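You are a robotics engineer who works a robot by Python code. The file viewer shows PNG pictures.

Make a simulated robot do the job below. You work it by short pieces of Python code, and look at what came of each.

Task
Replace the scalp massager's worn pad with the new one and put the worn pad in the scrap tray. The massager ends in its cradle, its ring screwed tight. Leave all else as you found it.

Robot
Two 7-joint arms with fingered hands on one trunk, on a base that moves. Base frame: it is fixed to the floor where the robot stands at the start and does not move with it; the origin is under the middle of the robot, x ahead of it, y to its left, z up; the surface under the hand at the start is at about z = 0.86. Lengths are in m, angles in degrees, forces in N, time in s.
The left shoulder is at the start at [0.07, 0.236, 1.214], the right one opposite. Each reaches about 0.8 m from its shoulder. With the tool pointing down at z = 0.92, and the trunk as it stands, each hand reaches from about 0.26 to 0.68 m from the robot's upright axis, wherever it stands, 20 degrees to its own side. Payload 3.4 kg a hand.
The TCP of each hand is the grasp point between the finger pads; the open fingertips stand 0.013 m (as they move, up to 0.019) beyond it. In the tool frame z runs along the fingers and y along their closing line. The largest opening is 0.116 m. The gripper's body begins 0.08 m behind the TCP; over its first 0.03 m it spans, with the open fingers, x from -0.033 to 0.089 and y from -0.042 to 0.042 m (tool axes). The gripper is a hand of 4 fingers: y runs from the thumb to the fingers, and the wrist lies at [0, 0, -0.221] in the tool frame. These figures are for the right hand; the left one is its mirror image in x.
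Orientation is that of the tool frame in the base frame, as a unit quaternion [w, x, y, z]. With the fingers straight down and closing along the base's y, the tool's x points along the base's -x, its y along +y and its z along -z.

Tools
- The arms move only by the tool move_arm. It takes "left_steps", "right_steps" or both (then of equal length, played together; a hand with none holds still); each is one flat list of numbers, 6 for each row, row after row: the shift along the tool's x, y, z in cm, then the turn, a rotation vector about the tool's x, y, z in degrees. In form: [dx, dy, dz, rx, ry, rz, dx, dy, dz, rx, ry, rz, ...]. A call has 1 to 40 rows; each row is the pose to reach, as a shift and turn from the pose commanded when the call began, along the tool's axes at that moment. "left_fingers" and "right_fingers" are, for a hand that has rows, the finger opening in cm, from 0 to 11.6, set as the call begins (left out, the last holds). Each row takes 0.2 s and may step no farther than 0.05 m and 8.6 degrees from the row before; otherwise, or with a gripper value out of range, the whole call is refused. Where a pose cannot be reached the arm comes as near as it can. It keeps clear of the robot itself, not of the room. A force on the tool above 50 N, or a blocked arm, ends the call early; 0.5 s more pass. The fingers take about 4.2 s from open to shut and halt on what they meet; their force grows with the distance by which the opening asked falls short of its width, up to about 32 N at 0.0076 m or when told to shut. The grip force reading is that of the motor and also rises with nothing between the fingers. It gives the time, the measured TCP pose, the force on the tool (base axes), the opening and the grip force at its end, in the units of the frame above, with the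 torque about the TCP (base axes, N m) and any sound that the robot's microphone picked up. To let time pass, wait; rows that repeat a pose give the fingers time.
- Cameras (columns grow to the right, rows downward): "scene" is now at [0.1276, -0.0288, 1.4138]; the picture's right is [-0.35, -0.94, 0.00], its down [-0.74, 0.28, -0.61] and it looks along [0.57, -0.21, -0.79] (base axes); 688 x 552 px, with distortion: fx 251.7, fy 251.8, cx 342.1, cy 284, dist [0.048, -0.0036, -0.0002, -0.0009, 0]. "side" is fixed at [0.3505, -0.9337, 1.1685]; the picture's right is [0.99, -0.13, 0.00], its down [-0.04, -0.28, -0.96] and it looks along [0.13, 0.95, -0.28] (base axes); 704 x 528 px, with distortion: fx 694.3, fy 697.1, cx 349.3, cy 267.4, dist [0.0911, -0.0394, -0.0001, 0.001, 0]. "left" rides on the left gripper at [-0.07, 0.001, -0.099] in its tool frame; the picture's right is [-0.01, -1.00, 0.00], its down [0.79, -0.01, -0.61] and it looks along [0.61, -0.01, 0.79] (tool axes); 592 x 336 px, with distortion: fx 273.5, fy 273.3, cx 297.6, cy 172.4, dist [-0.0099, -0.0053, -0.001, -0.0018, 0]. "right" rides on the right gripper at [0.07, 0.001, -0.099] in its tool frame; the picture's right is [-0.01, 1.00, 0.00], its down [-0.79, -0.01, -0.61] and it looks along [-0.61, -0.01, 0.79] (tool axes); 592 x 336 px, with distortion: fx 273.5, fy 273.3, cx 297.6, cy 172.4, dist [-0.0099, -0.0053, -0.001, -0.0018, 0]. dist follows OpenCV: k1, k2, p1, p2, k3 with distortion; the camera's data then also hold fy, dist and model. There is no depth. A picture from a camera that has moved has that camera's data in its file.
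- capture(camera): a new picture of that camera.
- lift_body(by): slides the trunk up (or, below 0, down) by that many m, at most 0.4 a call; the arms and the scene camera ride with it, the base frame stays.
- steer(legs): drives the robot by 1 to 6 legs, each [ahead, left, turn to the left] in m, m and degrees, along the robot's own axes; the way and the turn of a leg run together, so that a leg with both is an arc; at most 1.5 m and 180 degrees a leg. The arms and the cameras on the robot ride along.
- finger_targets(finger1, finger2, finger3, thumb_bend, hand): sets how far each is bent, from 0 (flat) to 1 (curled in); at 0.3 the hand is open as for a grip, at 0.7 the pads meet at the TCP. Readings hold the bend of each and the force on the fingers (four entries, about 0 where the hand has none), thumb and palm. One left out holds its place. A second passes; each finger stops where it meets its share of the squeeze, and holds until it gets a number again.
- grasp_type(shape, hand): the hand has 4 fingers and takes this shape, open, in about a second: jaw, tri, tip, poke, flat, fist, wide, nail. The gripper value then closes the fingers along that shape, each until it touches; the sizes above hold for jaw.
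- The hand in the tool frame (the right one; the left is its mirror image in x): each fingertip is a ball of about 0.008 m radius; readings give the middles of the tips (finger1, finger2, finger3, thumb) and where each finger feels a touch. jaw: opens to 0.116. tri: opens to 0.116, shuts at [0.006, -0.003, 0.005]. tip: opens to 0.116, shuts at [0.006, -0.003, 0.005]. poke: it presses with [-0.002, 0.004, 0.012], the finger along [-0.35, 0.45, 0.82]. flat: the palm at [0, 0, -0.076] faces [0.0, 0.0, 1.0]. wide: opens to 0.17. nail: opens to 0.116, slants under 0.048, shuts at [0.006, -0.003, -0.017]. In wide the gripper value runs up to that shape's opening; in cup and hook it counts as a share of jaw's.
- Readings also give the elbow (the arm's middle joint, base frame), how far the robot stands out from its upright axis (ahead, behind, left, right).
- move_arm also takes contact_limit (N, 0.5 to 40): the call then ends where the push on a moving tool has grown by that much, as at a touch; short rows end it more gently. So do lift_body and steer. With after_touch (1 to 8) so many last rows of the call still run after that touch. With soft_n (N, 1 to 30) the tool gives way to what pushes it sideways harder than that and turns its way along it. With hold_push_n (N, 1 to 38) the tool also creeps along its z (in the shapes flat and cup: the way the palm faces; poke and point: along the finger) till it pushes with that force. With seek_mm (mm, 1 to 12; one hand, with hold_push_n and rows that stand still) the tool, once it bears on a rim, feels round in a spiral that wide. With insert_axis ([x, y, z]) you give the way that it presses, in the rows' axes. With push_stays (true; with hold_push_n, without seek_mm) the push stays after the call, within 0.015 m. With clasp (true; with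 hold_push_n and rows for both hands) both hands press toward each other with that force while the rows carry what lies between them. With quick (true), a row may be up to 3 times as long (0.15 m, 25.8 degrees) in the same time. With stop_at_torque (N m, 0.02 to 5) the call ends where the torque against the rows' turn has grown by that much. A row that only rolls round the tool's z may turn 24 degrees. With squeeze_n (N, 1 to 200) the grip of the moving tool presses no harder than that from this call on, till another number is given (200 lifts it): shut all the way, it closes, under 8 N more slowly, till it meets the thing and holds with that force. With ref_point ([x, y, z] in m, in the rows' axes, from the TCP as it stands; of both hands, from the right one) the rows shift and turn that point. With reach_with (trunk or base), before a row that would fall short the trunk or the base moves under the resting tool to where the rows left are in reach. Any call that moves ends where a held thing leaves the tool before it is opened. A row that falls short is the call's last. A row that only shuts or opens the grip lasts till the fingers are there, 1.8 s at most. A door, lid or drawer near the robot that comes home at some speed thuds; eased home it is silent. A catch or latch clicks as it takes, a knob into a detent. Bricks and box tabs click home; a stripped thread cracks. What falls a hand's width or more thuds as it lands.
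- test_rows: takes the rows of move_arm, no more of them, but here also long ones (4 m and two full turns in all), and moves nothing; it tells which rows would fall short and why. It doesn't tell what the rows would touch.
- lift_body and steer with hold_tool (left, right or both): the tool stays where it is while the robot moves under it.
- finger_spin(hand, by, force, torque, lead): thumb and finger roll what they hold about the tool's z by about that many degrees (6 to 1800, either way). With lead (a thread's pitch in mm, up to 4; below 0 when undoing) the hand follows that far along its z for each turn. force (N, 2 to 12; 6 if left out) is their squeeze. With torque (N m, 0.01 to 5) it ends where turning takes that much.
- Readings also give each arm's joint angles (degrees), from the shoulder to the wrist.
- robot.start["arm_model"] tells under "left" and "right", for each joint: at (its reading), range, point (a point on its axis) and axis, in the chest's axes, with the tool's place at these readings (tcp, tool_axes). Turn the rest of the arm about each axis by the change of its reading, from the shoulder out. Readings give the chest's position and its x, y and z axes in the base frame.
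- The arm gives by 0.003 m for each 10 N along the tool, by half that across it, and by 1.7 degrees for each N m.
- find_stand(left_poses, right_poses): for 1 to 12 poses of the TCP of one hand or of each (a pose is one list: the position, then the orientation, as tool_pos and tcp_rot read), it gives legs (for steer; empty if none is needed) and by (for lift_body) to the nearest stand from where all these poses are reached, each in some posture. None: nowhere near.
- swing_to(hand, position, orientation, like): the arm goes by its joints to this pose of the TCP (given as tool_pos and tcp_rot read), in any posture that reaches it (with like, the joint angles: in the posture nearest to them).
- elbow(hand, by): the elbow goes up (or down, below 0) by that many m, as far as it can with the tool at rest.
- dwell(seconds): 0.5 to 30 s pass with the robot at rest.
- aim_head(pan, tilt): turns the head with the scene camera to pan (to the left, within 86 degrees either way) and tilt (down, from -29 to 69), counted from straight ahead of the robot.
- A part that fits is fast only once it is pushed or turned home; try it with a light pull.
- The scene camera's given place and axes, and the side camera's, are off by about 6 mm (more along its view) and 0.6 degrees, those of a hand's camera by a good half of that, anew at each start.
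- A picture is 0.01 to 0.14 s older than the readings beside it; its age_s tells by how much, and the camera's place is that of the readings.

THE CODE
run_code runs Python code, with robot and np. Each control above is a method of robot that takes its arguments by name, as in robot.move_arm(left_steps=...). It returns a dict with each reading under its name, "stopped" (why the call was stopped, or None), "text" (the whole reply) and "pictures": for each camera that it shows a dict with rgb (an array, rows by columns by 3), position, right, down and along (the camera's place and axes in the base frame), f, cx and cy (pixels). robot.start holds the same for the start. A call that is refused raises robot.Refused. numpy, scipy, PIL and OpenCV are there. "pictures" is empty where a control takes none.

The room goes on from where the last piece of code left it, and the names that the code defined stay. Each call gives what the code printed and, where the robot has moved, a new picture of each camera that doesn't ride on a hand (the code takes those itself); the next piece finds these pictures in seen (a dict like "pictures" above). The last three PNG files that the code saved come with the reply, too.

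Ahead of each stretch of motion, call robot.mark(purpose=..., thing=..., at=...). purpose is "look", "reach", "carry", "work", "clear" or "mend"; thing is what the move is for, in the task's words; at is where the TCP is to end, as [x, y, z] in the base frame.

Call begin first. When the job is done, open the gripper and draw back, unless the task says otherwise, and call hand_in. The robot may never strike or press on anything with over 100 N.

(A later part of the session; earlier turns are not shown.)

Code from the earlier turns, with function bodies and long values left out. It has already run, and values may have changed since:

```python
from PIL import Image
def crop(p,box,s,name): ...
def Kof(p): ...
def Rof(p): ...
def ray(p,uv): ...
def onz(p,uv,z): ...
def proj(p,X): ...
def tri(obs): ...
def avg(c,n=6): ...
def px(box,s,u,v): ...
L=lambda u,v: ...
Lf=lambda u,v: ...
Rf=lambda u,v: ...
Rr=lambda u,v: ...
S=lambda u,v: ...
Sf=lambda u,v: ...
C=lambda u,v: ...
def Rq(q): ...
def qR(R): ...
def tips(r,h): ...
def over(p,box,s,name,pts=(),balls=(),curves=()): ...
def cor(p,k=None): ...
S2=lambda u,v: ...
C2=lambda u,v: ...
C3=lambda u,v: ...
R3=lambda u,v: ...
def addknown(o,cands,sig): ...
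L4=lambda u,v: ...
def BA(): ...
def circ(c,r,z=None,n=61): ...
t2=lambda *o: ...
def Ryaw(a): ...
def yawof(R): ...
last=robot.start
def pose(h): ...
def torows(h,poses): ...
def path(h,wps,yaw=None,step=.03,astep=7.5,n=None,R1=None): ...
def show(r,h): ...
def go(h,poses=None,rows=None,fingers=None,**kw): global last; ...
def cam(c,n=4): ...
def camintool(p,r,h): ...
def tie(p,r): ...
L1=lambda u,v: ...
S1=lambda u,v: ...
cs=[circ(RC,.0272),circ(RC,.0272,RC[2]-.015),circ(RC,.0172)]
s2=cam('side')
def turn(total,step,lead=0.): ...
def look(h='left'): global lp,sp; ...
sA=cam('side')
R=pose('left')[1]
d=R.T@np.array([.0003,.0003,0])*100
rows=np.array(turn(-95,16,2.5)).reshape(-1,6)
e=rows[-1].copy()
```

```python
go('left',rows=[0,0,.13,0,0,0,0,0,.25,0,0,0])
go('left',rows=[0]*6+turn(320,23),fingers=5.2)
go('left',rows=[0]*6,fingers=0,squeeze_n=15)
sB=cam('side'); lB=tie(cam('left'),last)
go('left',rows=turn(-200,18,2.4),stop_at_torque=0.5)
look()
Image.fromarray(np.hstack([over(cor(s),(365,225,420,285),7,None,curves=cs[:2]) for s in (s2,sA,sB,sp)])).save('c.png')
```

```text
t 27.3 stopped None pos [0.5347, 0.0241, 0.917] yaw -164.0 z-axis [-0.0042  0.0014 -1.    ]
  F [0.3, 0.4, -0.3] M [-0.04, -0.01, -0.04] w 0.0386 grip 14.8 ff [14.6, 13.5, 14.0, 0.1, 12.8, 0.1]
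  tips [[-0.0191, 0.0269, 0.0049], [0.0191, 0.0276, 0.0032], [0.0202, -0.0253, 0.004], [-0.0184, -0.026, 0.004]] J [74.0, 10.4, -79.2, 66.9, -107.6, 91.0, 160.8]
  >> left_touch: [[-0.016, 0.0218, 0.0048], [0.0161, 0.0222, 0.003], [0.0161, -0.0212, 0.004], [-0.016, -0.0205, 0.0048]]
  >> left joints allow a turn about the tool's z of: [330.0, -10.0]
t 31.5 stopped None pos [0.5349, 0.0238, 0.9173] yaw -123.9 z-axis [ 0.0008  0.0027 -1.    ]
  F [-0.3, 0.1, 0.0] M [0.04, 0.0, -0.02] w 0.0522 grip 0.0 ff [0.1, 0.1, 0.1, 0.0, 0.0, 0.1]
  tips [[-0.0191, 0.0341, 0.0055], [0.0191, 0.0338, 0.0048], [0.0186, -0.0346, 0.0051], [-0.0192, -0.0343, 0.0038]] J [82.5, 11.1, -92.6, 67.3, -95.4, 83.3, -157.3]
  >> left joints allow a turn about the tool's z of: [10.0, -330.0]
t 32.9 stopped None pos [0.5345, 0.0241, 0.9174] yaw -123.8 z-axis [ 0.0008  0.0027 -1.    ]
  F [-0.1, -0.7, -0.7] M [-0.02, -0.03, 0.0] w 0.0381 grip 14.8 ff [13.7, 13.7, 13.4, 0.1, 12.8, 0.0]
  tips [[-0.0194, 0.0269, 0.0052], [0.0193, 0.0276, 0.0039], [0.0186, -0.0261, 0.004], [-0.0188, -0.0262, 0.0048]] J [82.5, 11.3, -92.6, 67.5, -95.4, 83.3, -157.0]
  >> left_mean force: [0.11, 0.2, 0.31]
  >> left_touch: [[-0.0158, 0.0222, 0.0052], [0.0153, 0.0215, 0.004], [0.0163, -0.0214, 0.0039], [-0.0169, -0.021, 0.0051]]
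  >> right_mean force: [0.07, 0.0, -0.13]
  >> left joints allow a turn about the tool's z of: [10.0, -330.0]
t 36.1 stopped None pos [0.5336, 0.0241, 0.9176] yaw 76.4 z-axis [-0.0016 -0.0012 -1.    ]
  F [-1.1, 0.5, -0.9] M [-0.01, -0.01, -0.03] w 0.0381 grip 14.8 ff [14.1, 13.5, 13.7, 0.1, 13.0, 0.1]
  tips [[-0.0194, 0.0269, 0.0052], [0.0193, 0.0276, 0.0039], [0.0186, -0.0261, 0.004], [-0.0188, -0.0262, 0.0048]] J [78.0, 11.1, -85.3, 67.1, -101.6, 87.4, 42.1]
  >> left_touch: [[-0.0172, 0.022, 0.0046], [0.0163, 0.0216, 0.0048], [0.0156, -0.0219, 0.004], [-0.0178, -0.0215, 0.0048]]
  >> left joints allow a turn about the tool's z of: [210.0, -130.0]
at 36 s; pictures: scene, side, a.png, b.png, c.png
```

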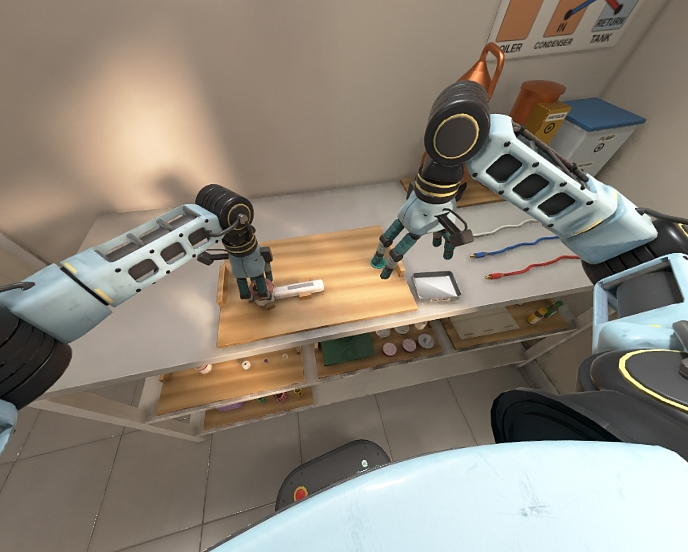

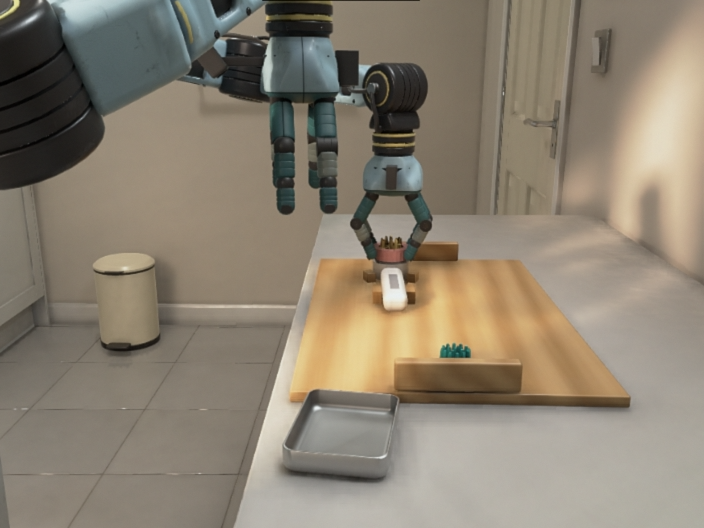

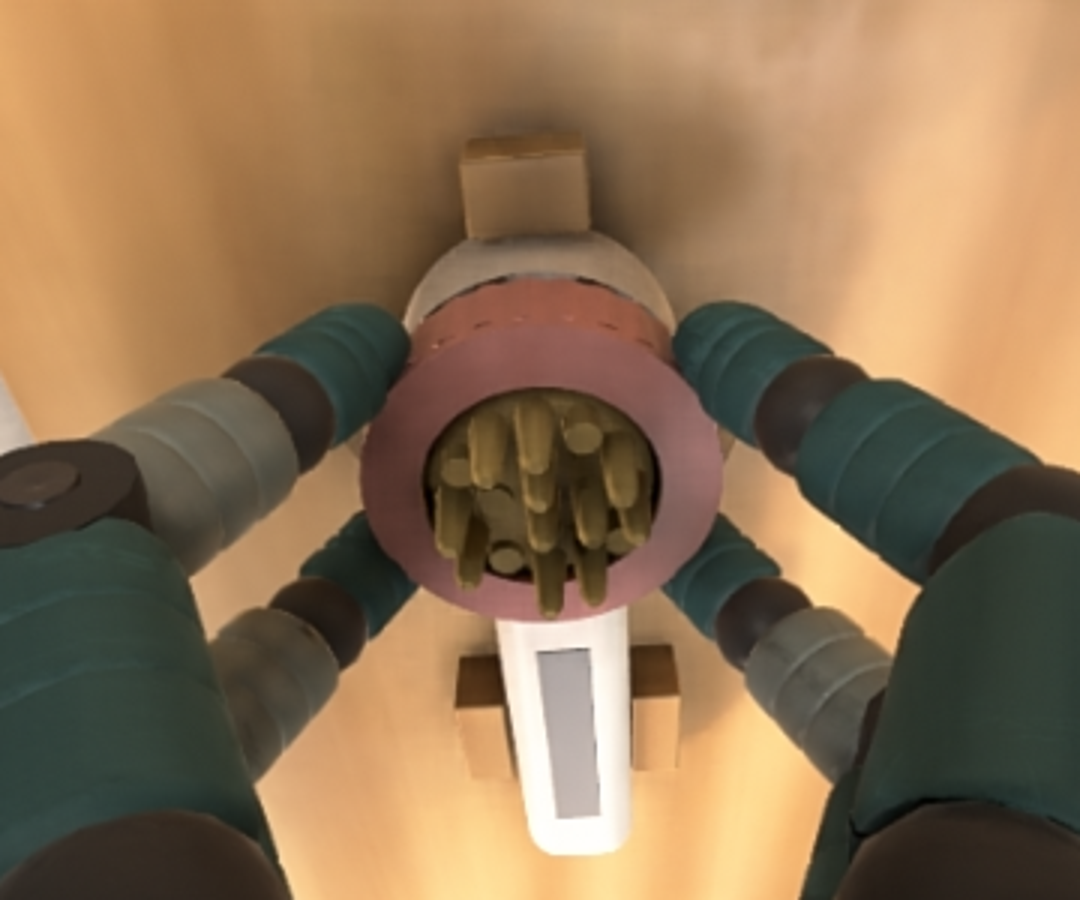

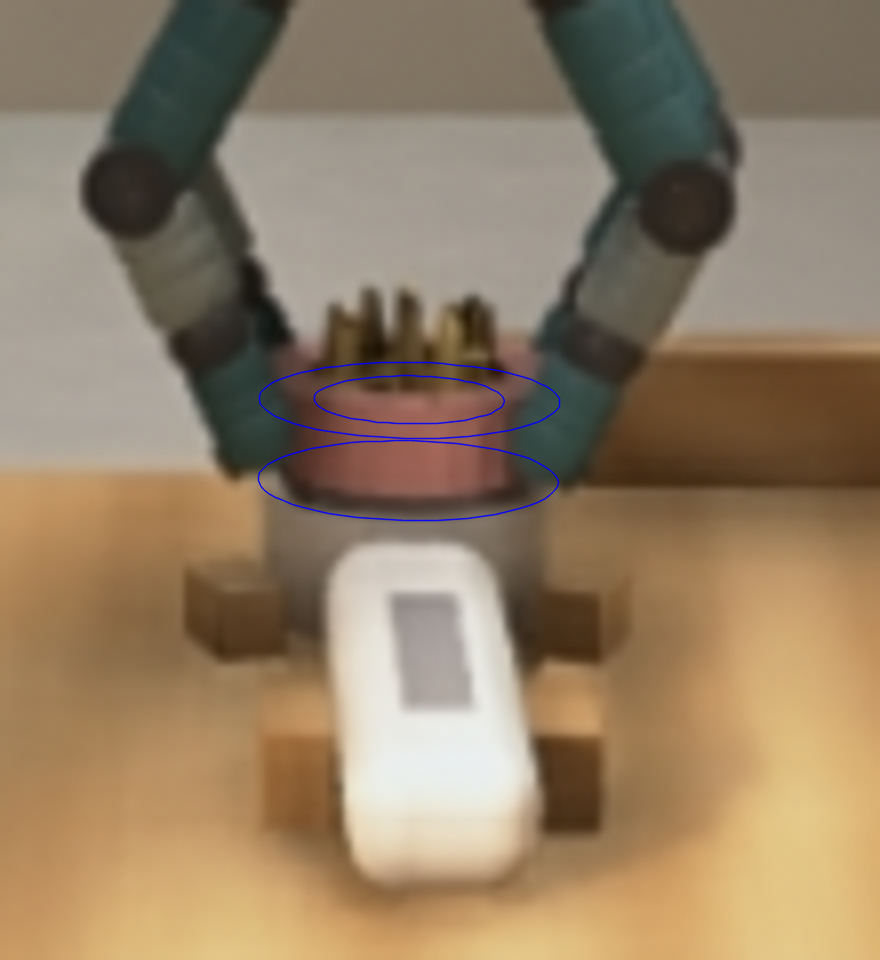

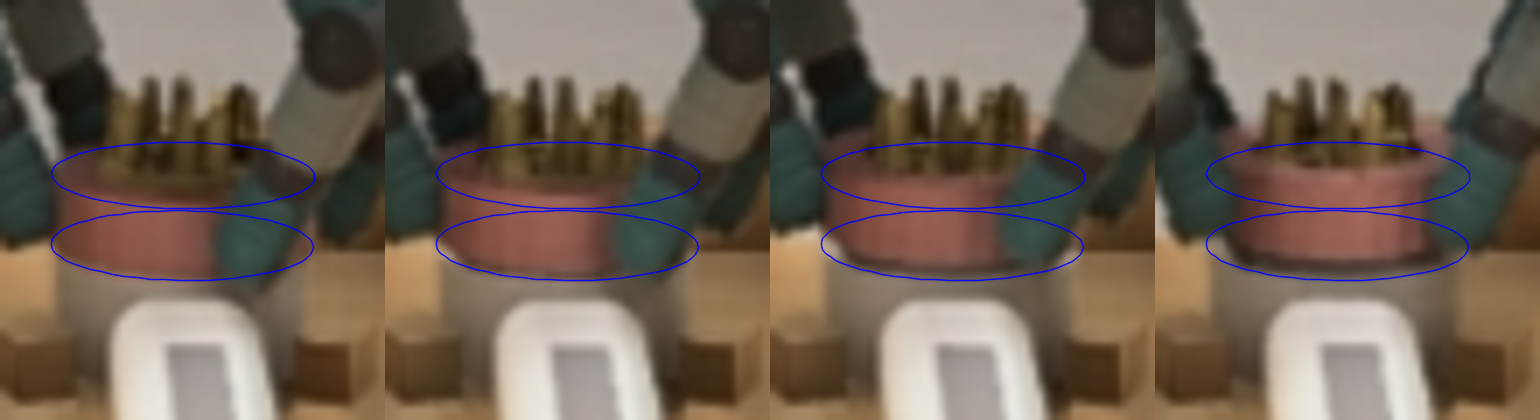

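```python
rows=np.array(turn(-120,18,2.)).reshape(-1,6)
e=rows[-1].copy(); e[2]-=.15
go('left',rows=[float(x) for x in np.vstack([rows,e,e,e]).ravel()])
look()
Image.fromarray(np.hstack([over(cor(s),(365,225,420,300),9,None,curves=cs[:2]) for s in (sB,sp)])).save('c.png')
```

```text
t 38.7 stopped None pos [0.5348, 0.0238, 0.919] yaw -164.0 z-axis [-0.0008  0.0059 -1.    ]
  F [0.2, 0.7, -1.6] M [0.03, -0.02, 0.02] w 0.0381 grip 15.2 ff [13.5, 14.1, 13.8, 0.1, 14.0, 0.0]
  tips [[-0.0194, 0.0269, 0.0052], [0.0193, 0.0276, 0.0039], [0.0186, -0.0261, 0.004], [-0.0188, -0.0262, 0.0048]] J [74.4, 10.5, -79.2, 67.3, -107.3, 91.1, 161.1]
  >> left_mean force: [-0.01, 0.39, -1.69]
  >> left_touch: [[-0.0162, 0.0226, 0.0048], [0.0156, 0.022, 0.0038], [0.0164, -0.0215, 0.0046], [-0.0161, -0.0206, 0.0037]]
  >> right_mean force: [0.01, 0.23, 0.06]
  >> left joints allow a turn about the tool's z of: [330.0, -10.0]
at 39 s; pictures: scene, side, a.png, b.png, c.png
```

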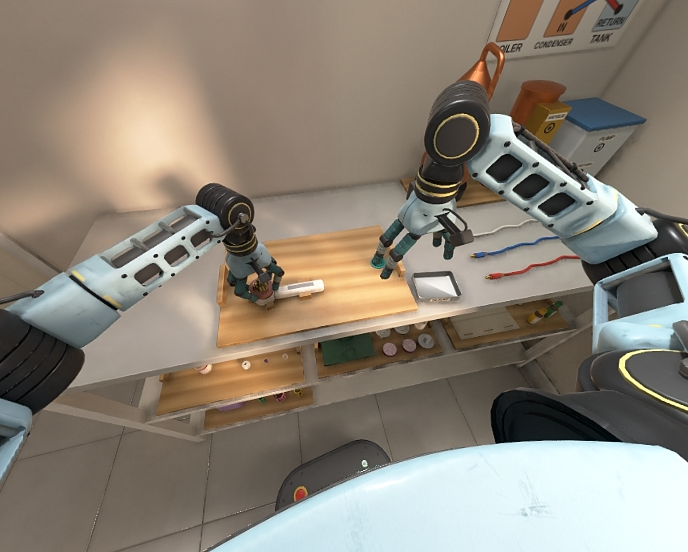

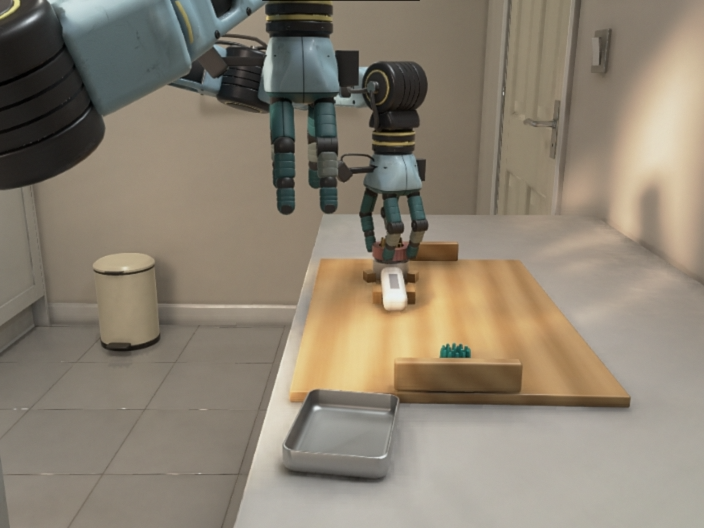

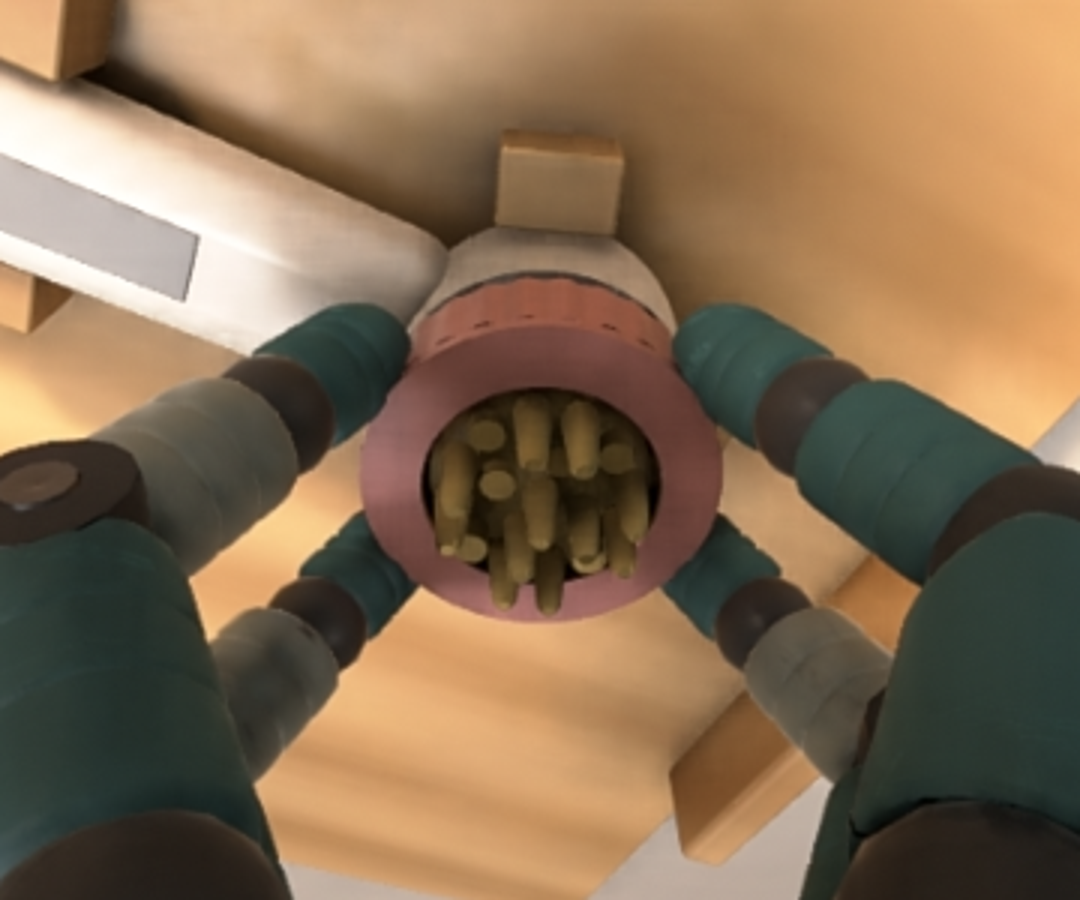

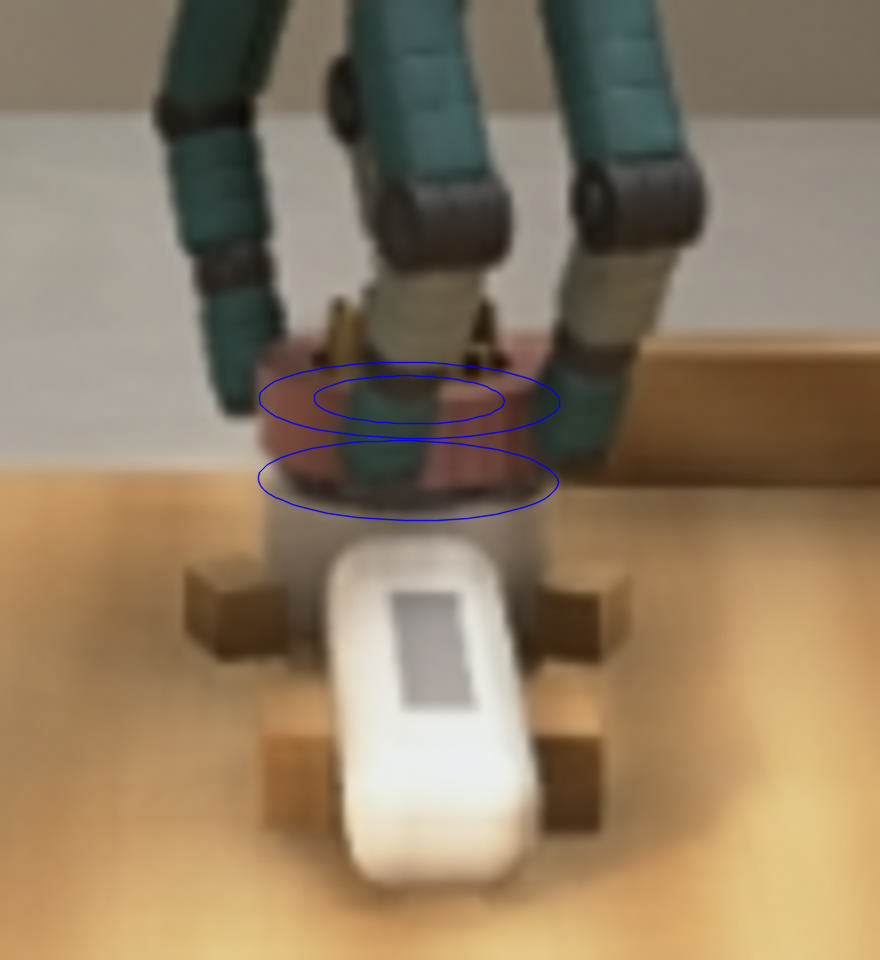

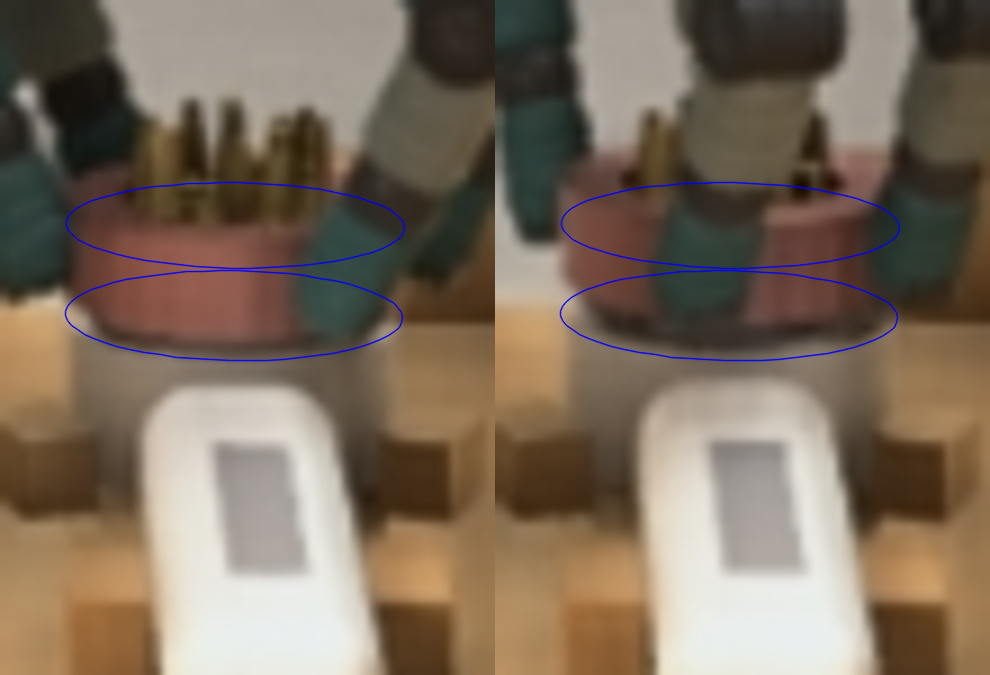

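```python
go('left',rows=[0,0,.13,0,0,0])
go('left',rows=[0]*6+turn(320,23),fingers=5.2)
go('left',rows=[0]*6,fingers=0,squeeze_n=15)
sC=cam('side'); lC=tie(cam('left'),last); rC=last
rows=np.array(turn(-310,18,2.)).reshape(-1,6)
e=rows[-1].copy(); e[2]-=.15
go('left',rows=[float(x) for x in np.vstack([rows,e,e,e]).ravel()],stop_at_torque=.5)
look()
Image.fromarray(np.hstack([over(cor(s),(365,225,420,300),9,None,curves=cs[:2]) for s in (sC,sp)])).save('c.png')
```

```text
t 39.6 stopped None pos [0.5346, 0.0234, 0.919] yaw -164.0 z-axis [-0.0025  0.0037 -1.    ]
  F [-0.6, -0.1, -1.0] M [-0.03, 0.0, -0.01] w 0.0381 grip 14.8 ff [13.6, 14.1, 13.9, 0.1, 14.0, 0.0]
  tips [[-0.0194, 0.0269, 0.0052], [0.0193, 0.0276, 0.0039], [0.0186, -0.0261, 0.004], [-0.0188, -0.0262, 0.0048]] J [74.3, 10.5, -79.3, 67.1, -107.3, 90.9, 161.0]
  >> left_touch: [[-0.016, 0.0216, 0.0045], [0.0162, 0.0223, 0.0037], [0.0161, -0.0222, 0.0035], [-0.0164, -0.0217, 0.0048]]
  >> left joints allow a turn about the tool's z of: [330.0, -10.0]
t 43.8 stopped None pos [0.5346, 0.0232, 0.9189] yaw -123.9 z-axis [ 0.0018  0.0009 -1.    ]
  F [0.8, -1.1, 0.8] M [-0.02, -0.03, 0.0] w 0.0522 grip 0.1 ff [0.1, 0.1, 0.0, 0.0, 0.1, 0.0]
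  tips [[-0.019, 0.0333, 0.0054], [0.0194, 0.0344, 0.0041], [0.0192, -0.0341, 0.0053], [-0.0183, -0.0335, 0.004]] J [82.6, 11.1, -92.5, 67.2, -95.3, 83.5, -157.3]
  >> left joints allow a turn about the tool's z of: [10.0, -330.0]
t 45.0 stopped None pos [0.5342, 0.0235, 0.9185] yaw -123.8 z-axis [-0.0009  0.0018 -1.    ]
  F [0.4, 0.8, 1.6] M [-0.01, -0.06, -0.01] w 0.0378 grip 15.3 ff [13.3, 13.1, 12.8, 0.1, 13.3, 0.1]
  tips [[-0.0196, 0.0261, 0.0049], [0.0194, 0.0268, 0.0038], [0.0184, -0.0268, 0.0039], [-0.0188, -0.0257, 0.0043]] J [82.6, 11.2, -92.5, 67.5, -95.4, 83.5, -157.1]
  >> left_mean force: [0.27, -0.19, 0.14]
  >> left_touch: [[-0.0159, 0.0231, 0.0048], [0.0163, 0.0233, 0.0036], [0.0161, -0.0207, 0.004], [-0.0178, -0.0208, 0.004]]
  >> right_mean force: [-0.06, -0.11, -0.13]
  >> left joints allow a turn about the tool's z of: [10.0, -330.0]
t 49.3 stopped None pos [0.5346, 0.0234, 0.9214] yaw -173.8 z-axis [-0.0037 -0.0062 -1.    ]
  F [0.4, 0.6, -0.7] M [-0.02, -0.02, -0.02] w 0.0379 grip 14.6 ff [14.6, 13.7, 13.6, 0.0, 13.6, 0.0]
  tips [[-0.0196, 0.0261, 0.0049], [0.0194, 0.0268, 0.0038], [0.0184, -0.0268, 0.0039], [-0.0188, -0.0257, 0.0043]] J [75.0, 10.9, -79.8, 67.5, -106.2, 90.6, 151.2]
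  >> left_mean force: [0.09, -0.09, -0.33]
  >> left_touch: [[-0.0156, 0.0231, 0.0048], [0.0159, 0.0235, 0.0035], [0.016, -0.0205, 0.0044], [-0.0163, -0.0207, 0.0043]]
  >> right_mean force: [-0.27, -0.33, -0.09]
  >> left joints allow a turn about the tool's z of: [320.0, -20.0]
at 49 s; pictures: scene, side, a.png, b.png, c.png
```

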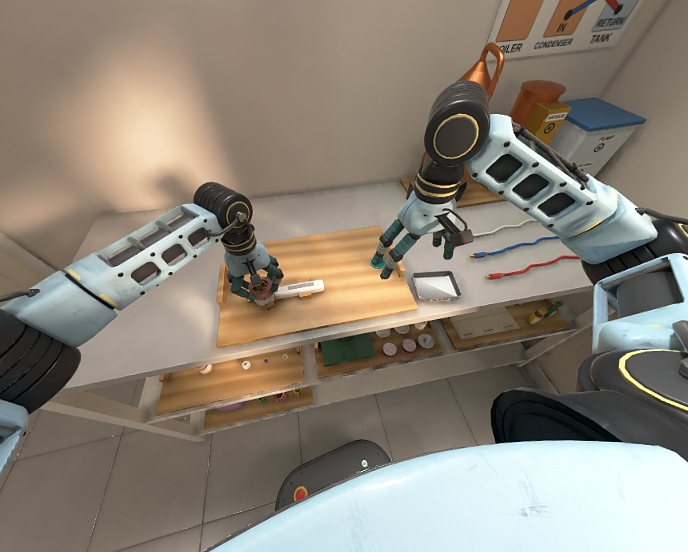

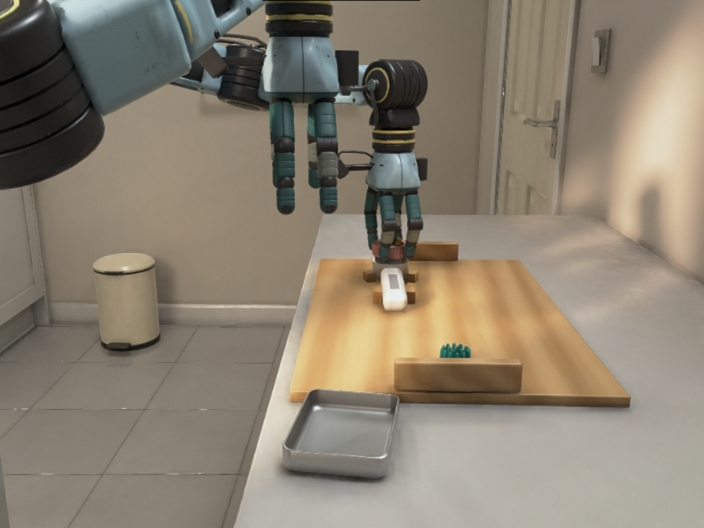

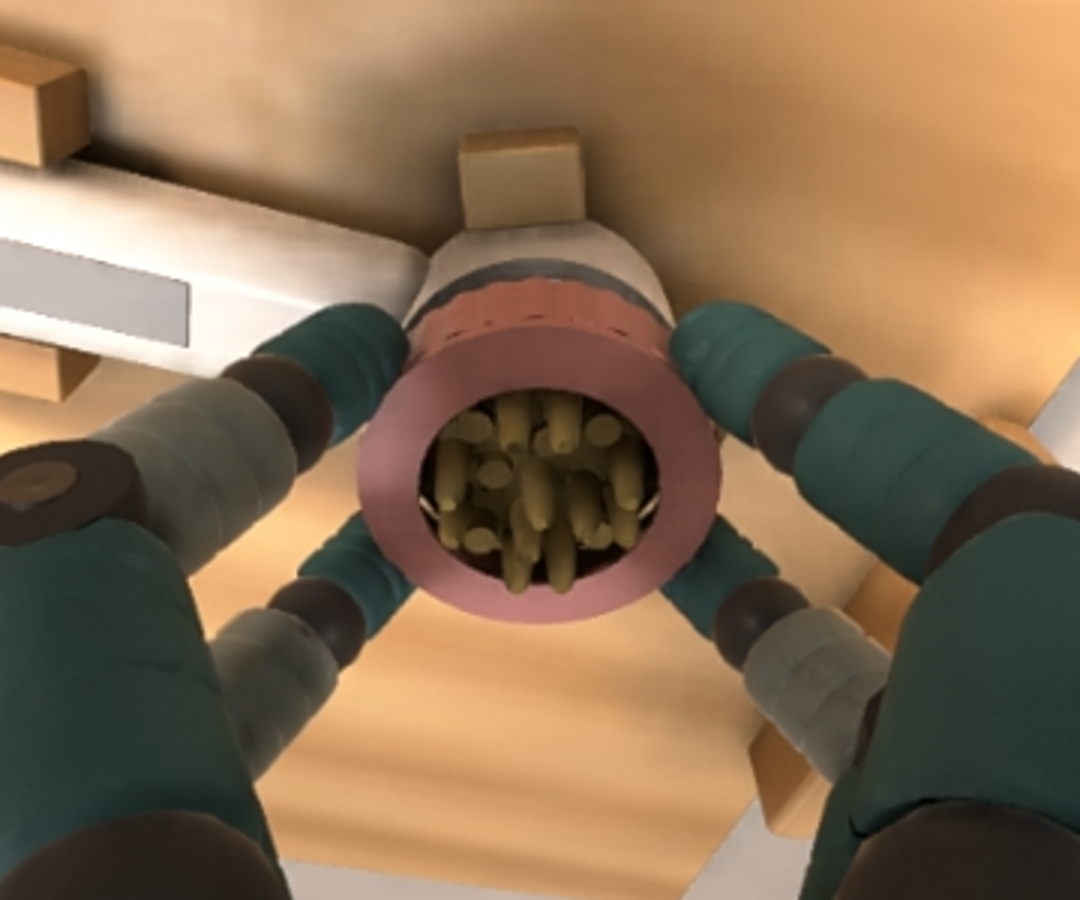

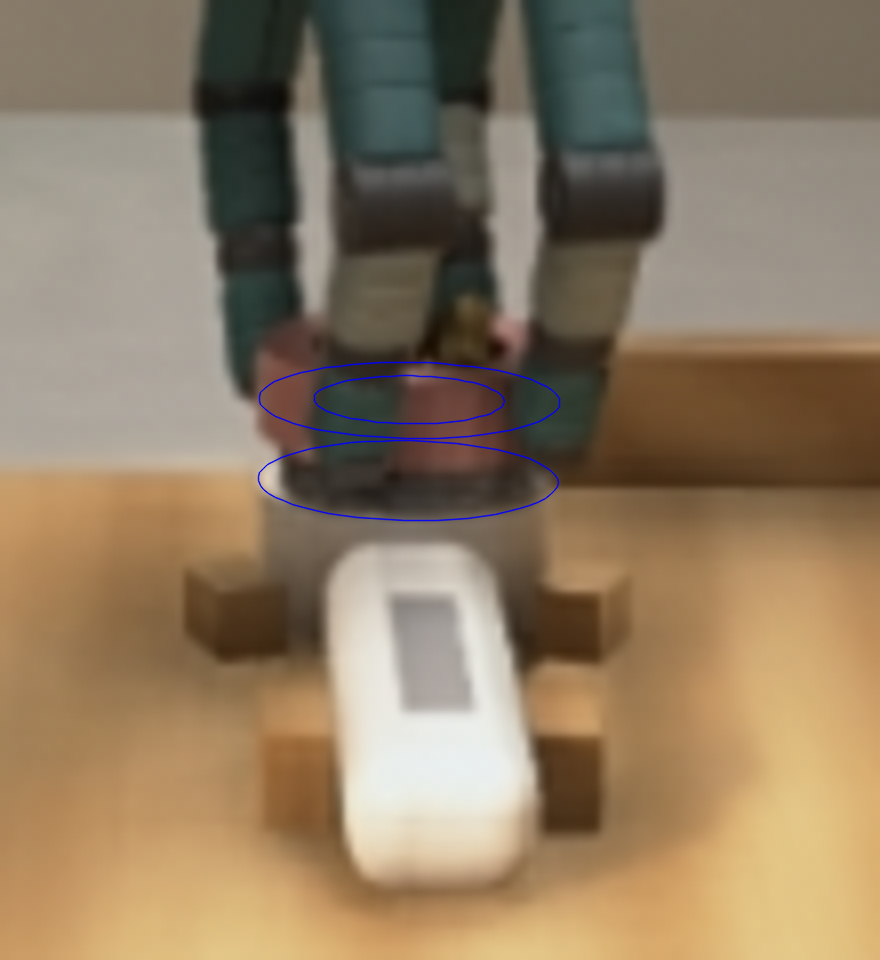

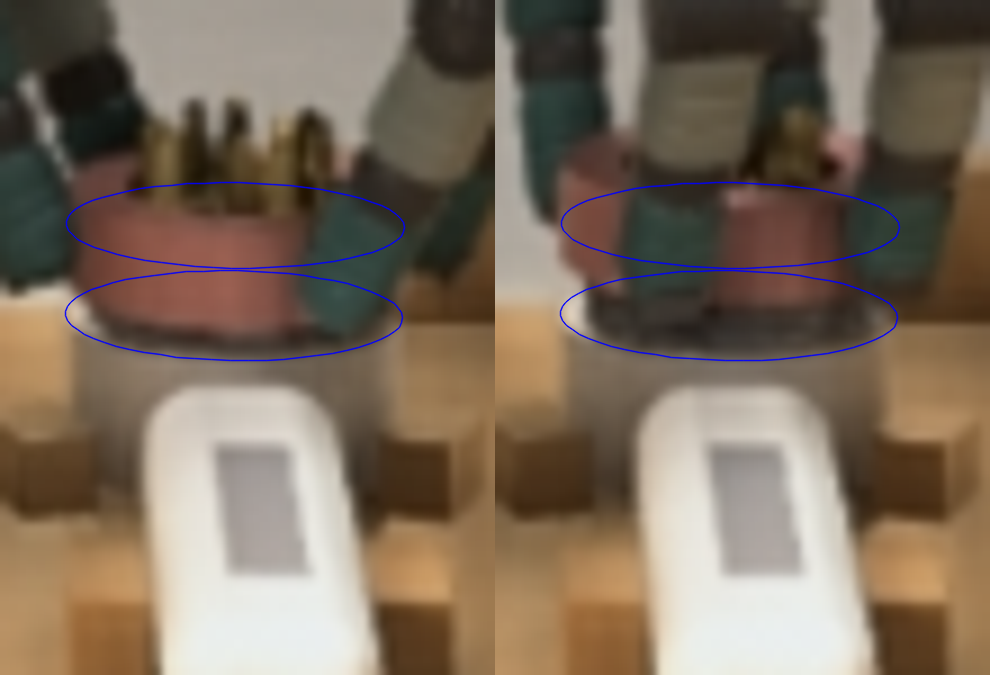

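```python
rOff=last; lOff=lp; sOff=sp
robot.mark(purpose='carry',thing="the massager's ring",at=[.5345,.0236,.962])
rows=[]
for z in (.3,.7,1.2,1.7,2.2,2.7,3.2,3.7,4.0): rows+=[0,0,-z,0,0,0]
go('left',rows=rows,contact_limit=2.5)
look(); rUp=last; lUp=lp; sUp=sp
```

```text
t 51.6 stopped None pos [0.5333, 0.0244, 0.9634] yaw -173.9 z-axis [-0.0017 -0.0061 -1.    ]
  F [0.2, -0.7, -0.5] M [-0.01, 0.02, 0.03] w 0.0379 grip 15.0 ff [14.6, 14.3, 14.1, 0.0, 14.5, 0.0]
  tips [[-0.0196, 0.0261, 0.0049], [0.0194, 0.0268, 0.0038], [0.0184, -0.0268, 0.0039], [-0.0188, -0.0257, 0.0043]] J [78.4, 11.4, -77.7, 69.4, -103.9, 94.8, 152.1]
  >> left_touch: [[-0.0161, 0.0223, 0.005], [0.0157, 0.0231, 0.0045], [0.0158, -0.0223, 0.0048], [-0.0162, -0.0206, 0.0042]]
  >> left joints allow a turn about the tool's z of: [320.0, -20.0]
at 52 s; pictures: scene, side, a.png, b.png
```

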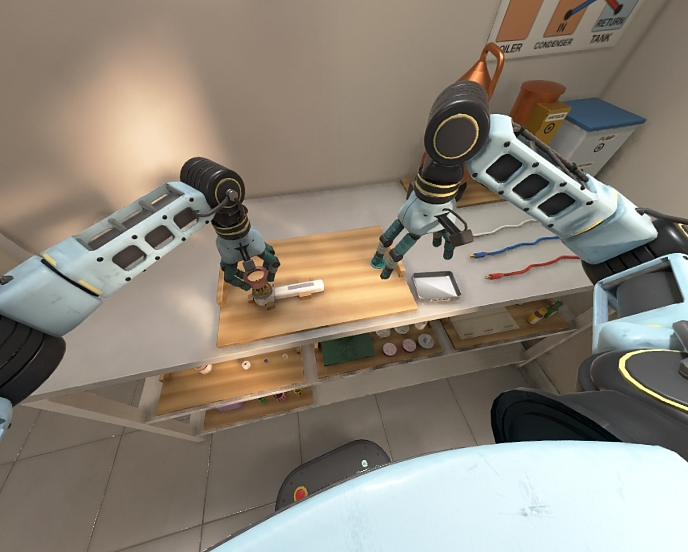

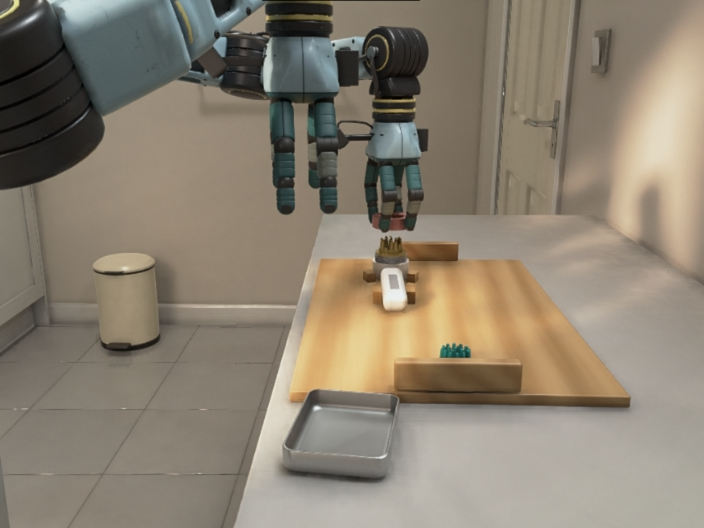

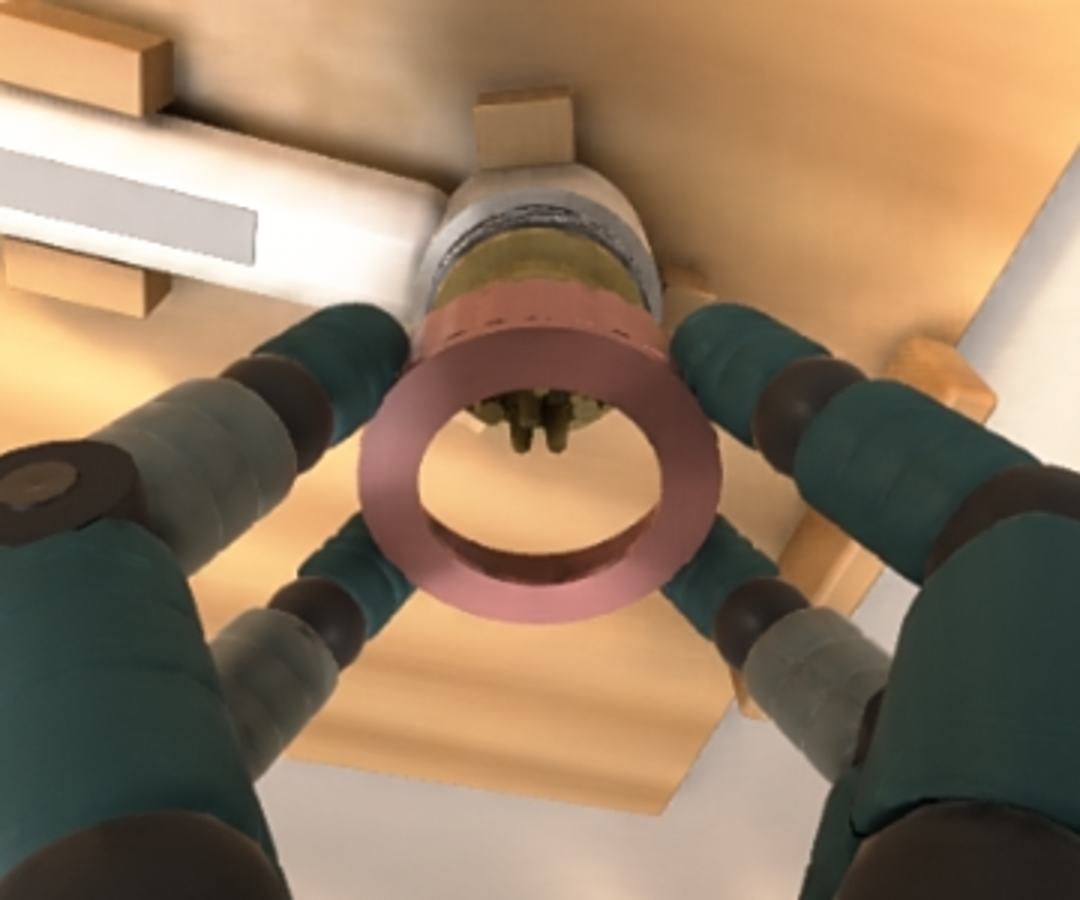

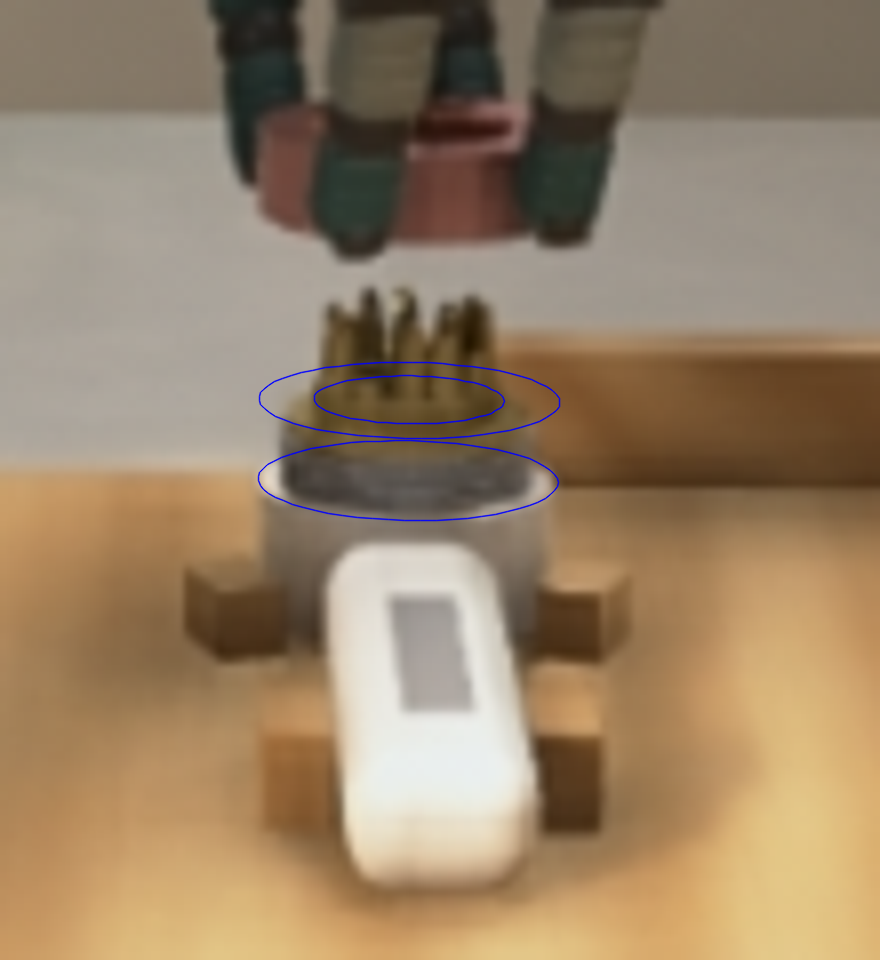

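```python
HC=np.array([.5340,.0240])
rp=path('right',[[.50,-.05,1.02],[HC[0],HC[1],.968]],yaw=51,step=.035)
pl=pose('left')[0]
lp_=path('left',[pl+[0,.06,.015],pl+[0,.18,.02]],n=10)
lp_=lp_+[lp_[-1]]*(len(rp)-len(lp_))
LROWS=torows('left',lp_); RROWS=torows('right',rp)
t=robot.test_rows(left_steps=LROWS,right_steps=RROWS)['text']; print(len(rp),t)
if 'every row' in t:
    robot.mark(purpose='reach',thing='the worn pad',at=[.534,.024,.927])
    last=robot.move_arm(left_steps=LROWS,right_steps=RROWS,right_fingers=2.8); show(last,'left'); show(last,'right')
    LAWAY=np.array(LROWS[-6:])
    q1=tie(cam('right'),last); sq1=cam('side'); rq1=last
    ps=[circ(HC,.022,.912),circ(HC,.016,.9165)]
    over(cor(q1),(150,20,450,260),4,'a.png',curves=ps,balls=tips(last,'right'))
    over(cor(sq1),(340,180,450,300),8,'b.png',curves=ps,balls=tips(last,'right'))
```

```text
13 every row is in reach
left fingertips at the last pose, as now bent (base frame): [[0.518, 0.175, 0.978], [0.556, 0.179, 0.979], [0.55, 0.232, 0.979], [0.513, 0.228, 0.979]]
right fingertips at the last pose, as now bent (base frame): [[0.47, 0.052, 0.963], [0.494, 0.081, 0.963], [0.596, -0.002, 0.964], [0.573, -0.031, 0.964]]
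t 55.4 stopped None pos [0.5339, 0.203, 0.9838] yaw -173.9 z-axis [-0.0019 -0.0021 -1.    ]
  F [-0.7, 0.2, -0.2] M [-0.01, 0.01, -0.03] w 0.0379 grip 15.1 ff [14.5, 14.4, 14.2, 0.1, 14.6, 0.1]
  tips [[-0.0196, 0.0261, 0.0049], [0.0194, 0.0268, 0.0038], [0.0184, -0.0268, 0.0039], [-0.0188, -0.0257, 0.0043]] J [77.4, 40.1, -73.7, 85.8, -100.4, 97.1, 139.7]
  >> left_touch: [[-0.016, 0.0219, 0.005], [0.0167, 0.023, 0.0039], [0.0163, -0.0218, 0.0045], [-0.0159, -0.0216, 0.0033]]
  >> left joints allow a turn about the tool's z of: [310.0, -30.0]
  >> right joints allow a turn about the tool's z of: [260.0, -80.0]
t 55.4 stopped None pos [0.5323, 0.0245, 0.9666] yaw 51.2 z-axis [-0.0027 -0.0035 -1.    ]
  F [-0.7, 0.3, 0.7] M [0.0, 0.02, 0.03] w 0.0279 grip 0.0 ff [0.0, 0.0, 0.0, 0.1, 0.1, 0.0]
  tips [[0.0191, 0.0217, 0.0044], [-0.0196, 0.0223, 0.004], [-0.0187, -0.022, 0.0035], [0.019, -0.0218, 0.0054]] J [81.9, 1.6, -81.5, 59.7, 78.7, -93.1, -83.9]
  >> left_touch: [[-0.016, 0.0219, 0.005], [0.0167, 0.023, 0.0039], [0.0163, -0.0218, 0.0045], [-0.0159, -0.0216, 0.0033]]
  >> left joints allow a turn about the tool's z of: [310.0, -30.0]
  >> right joints allow a turn about the tool's z of: [260.0, -80.0]
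at 55 s; pictures: scene, side, a.png, b.png
```

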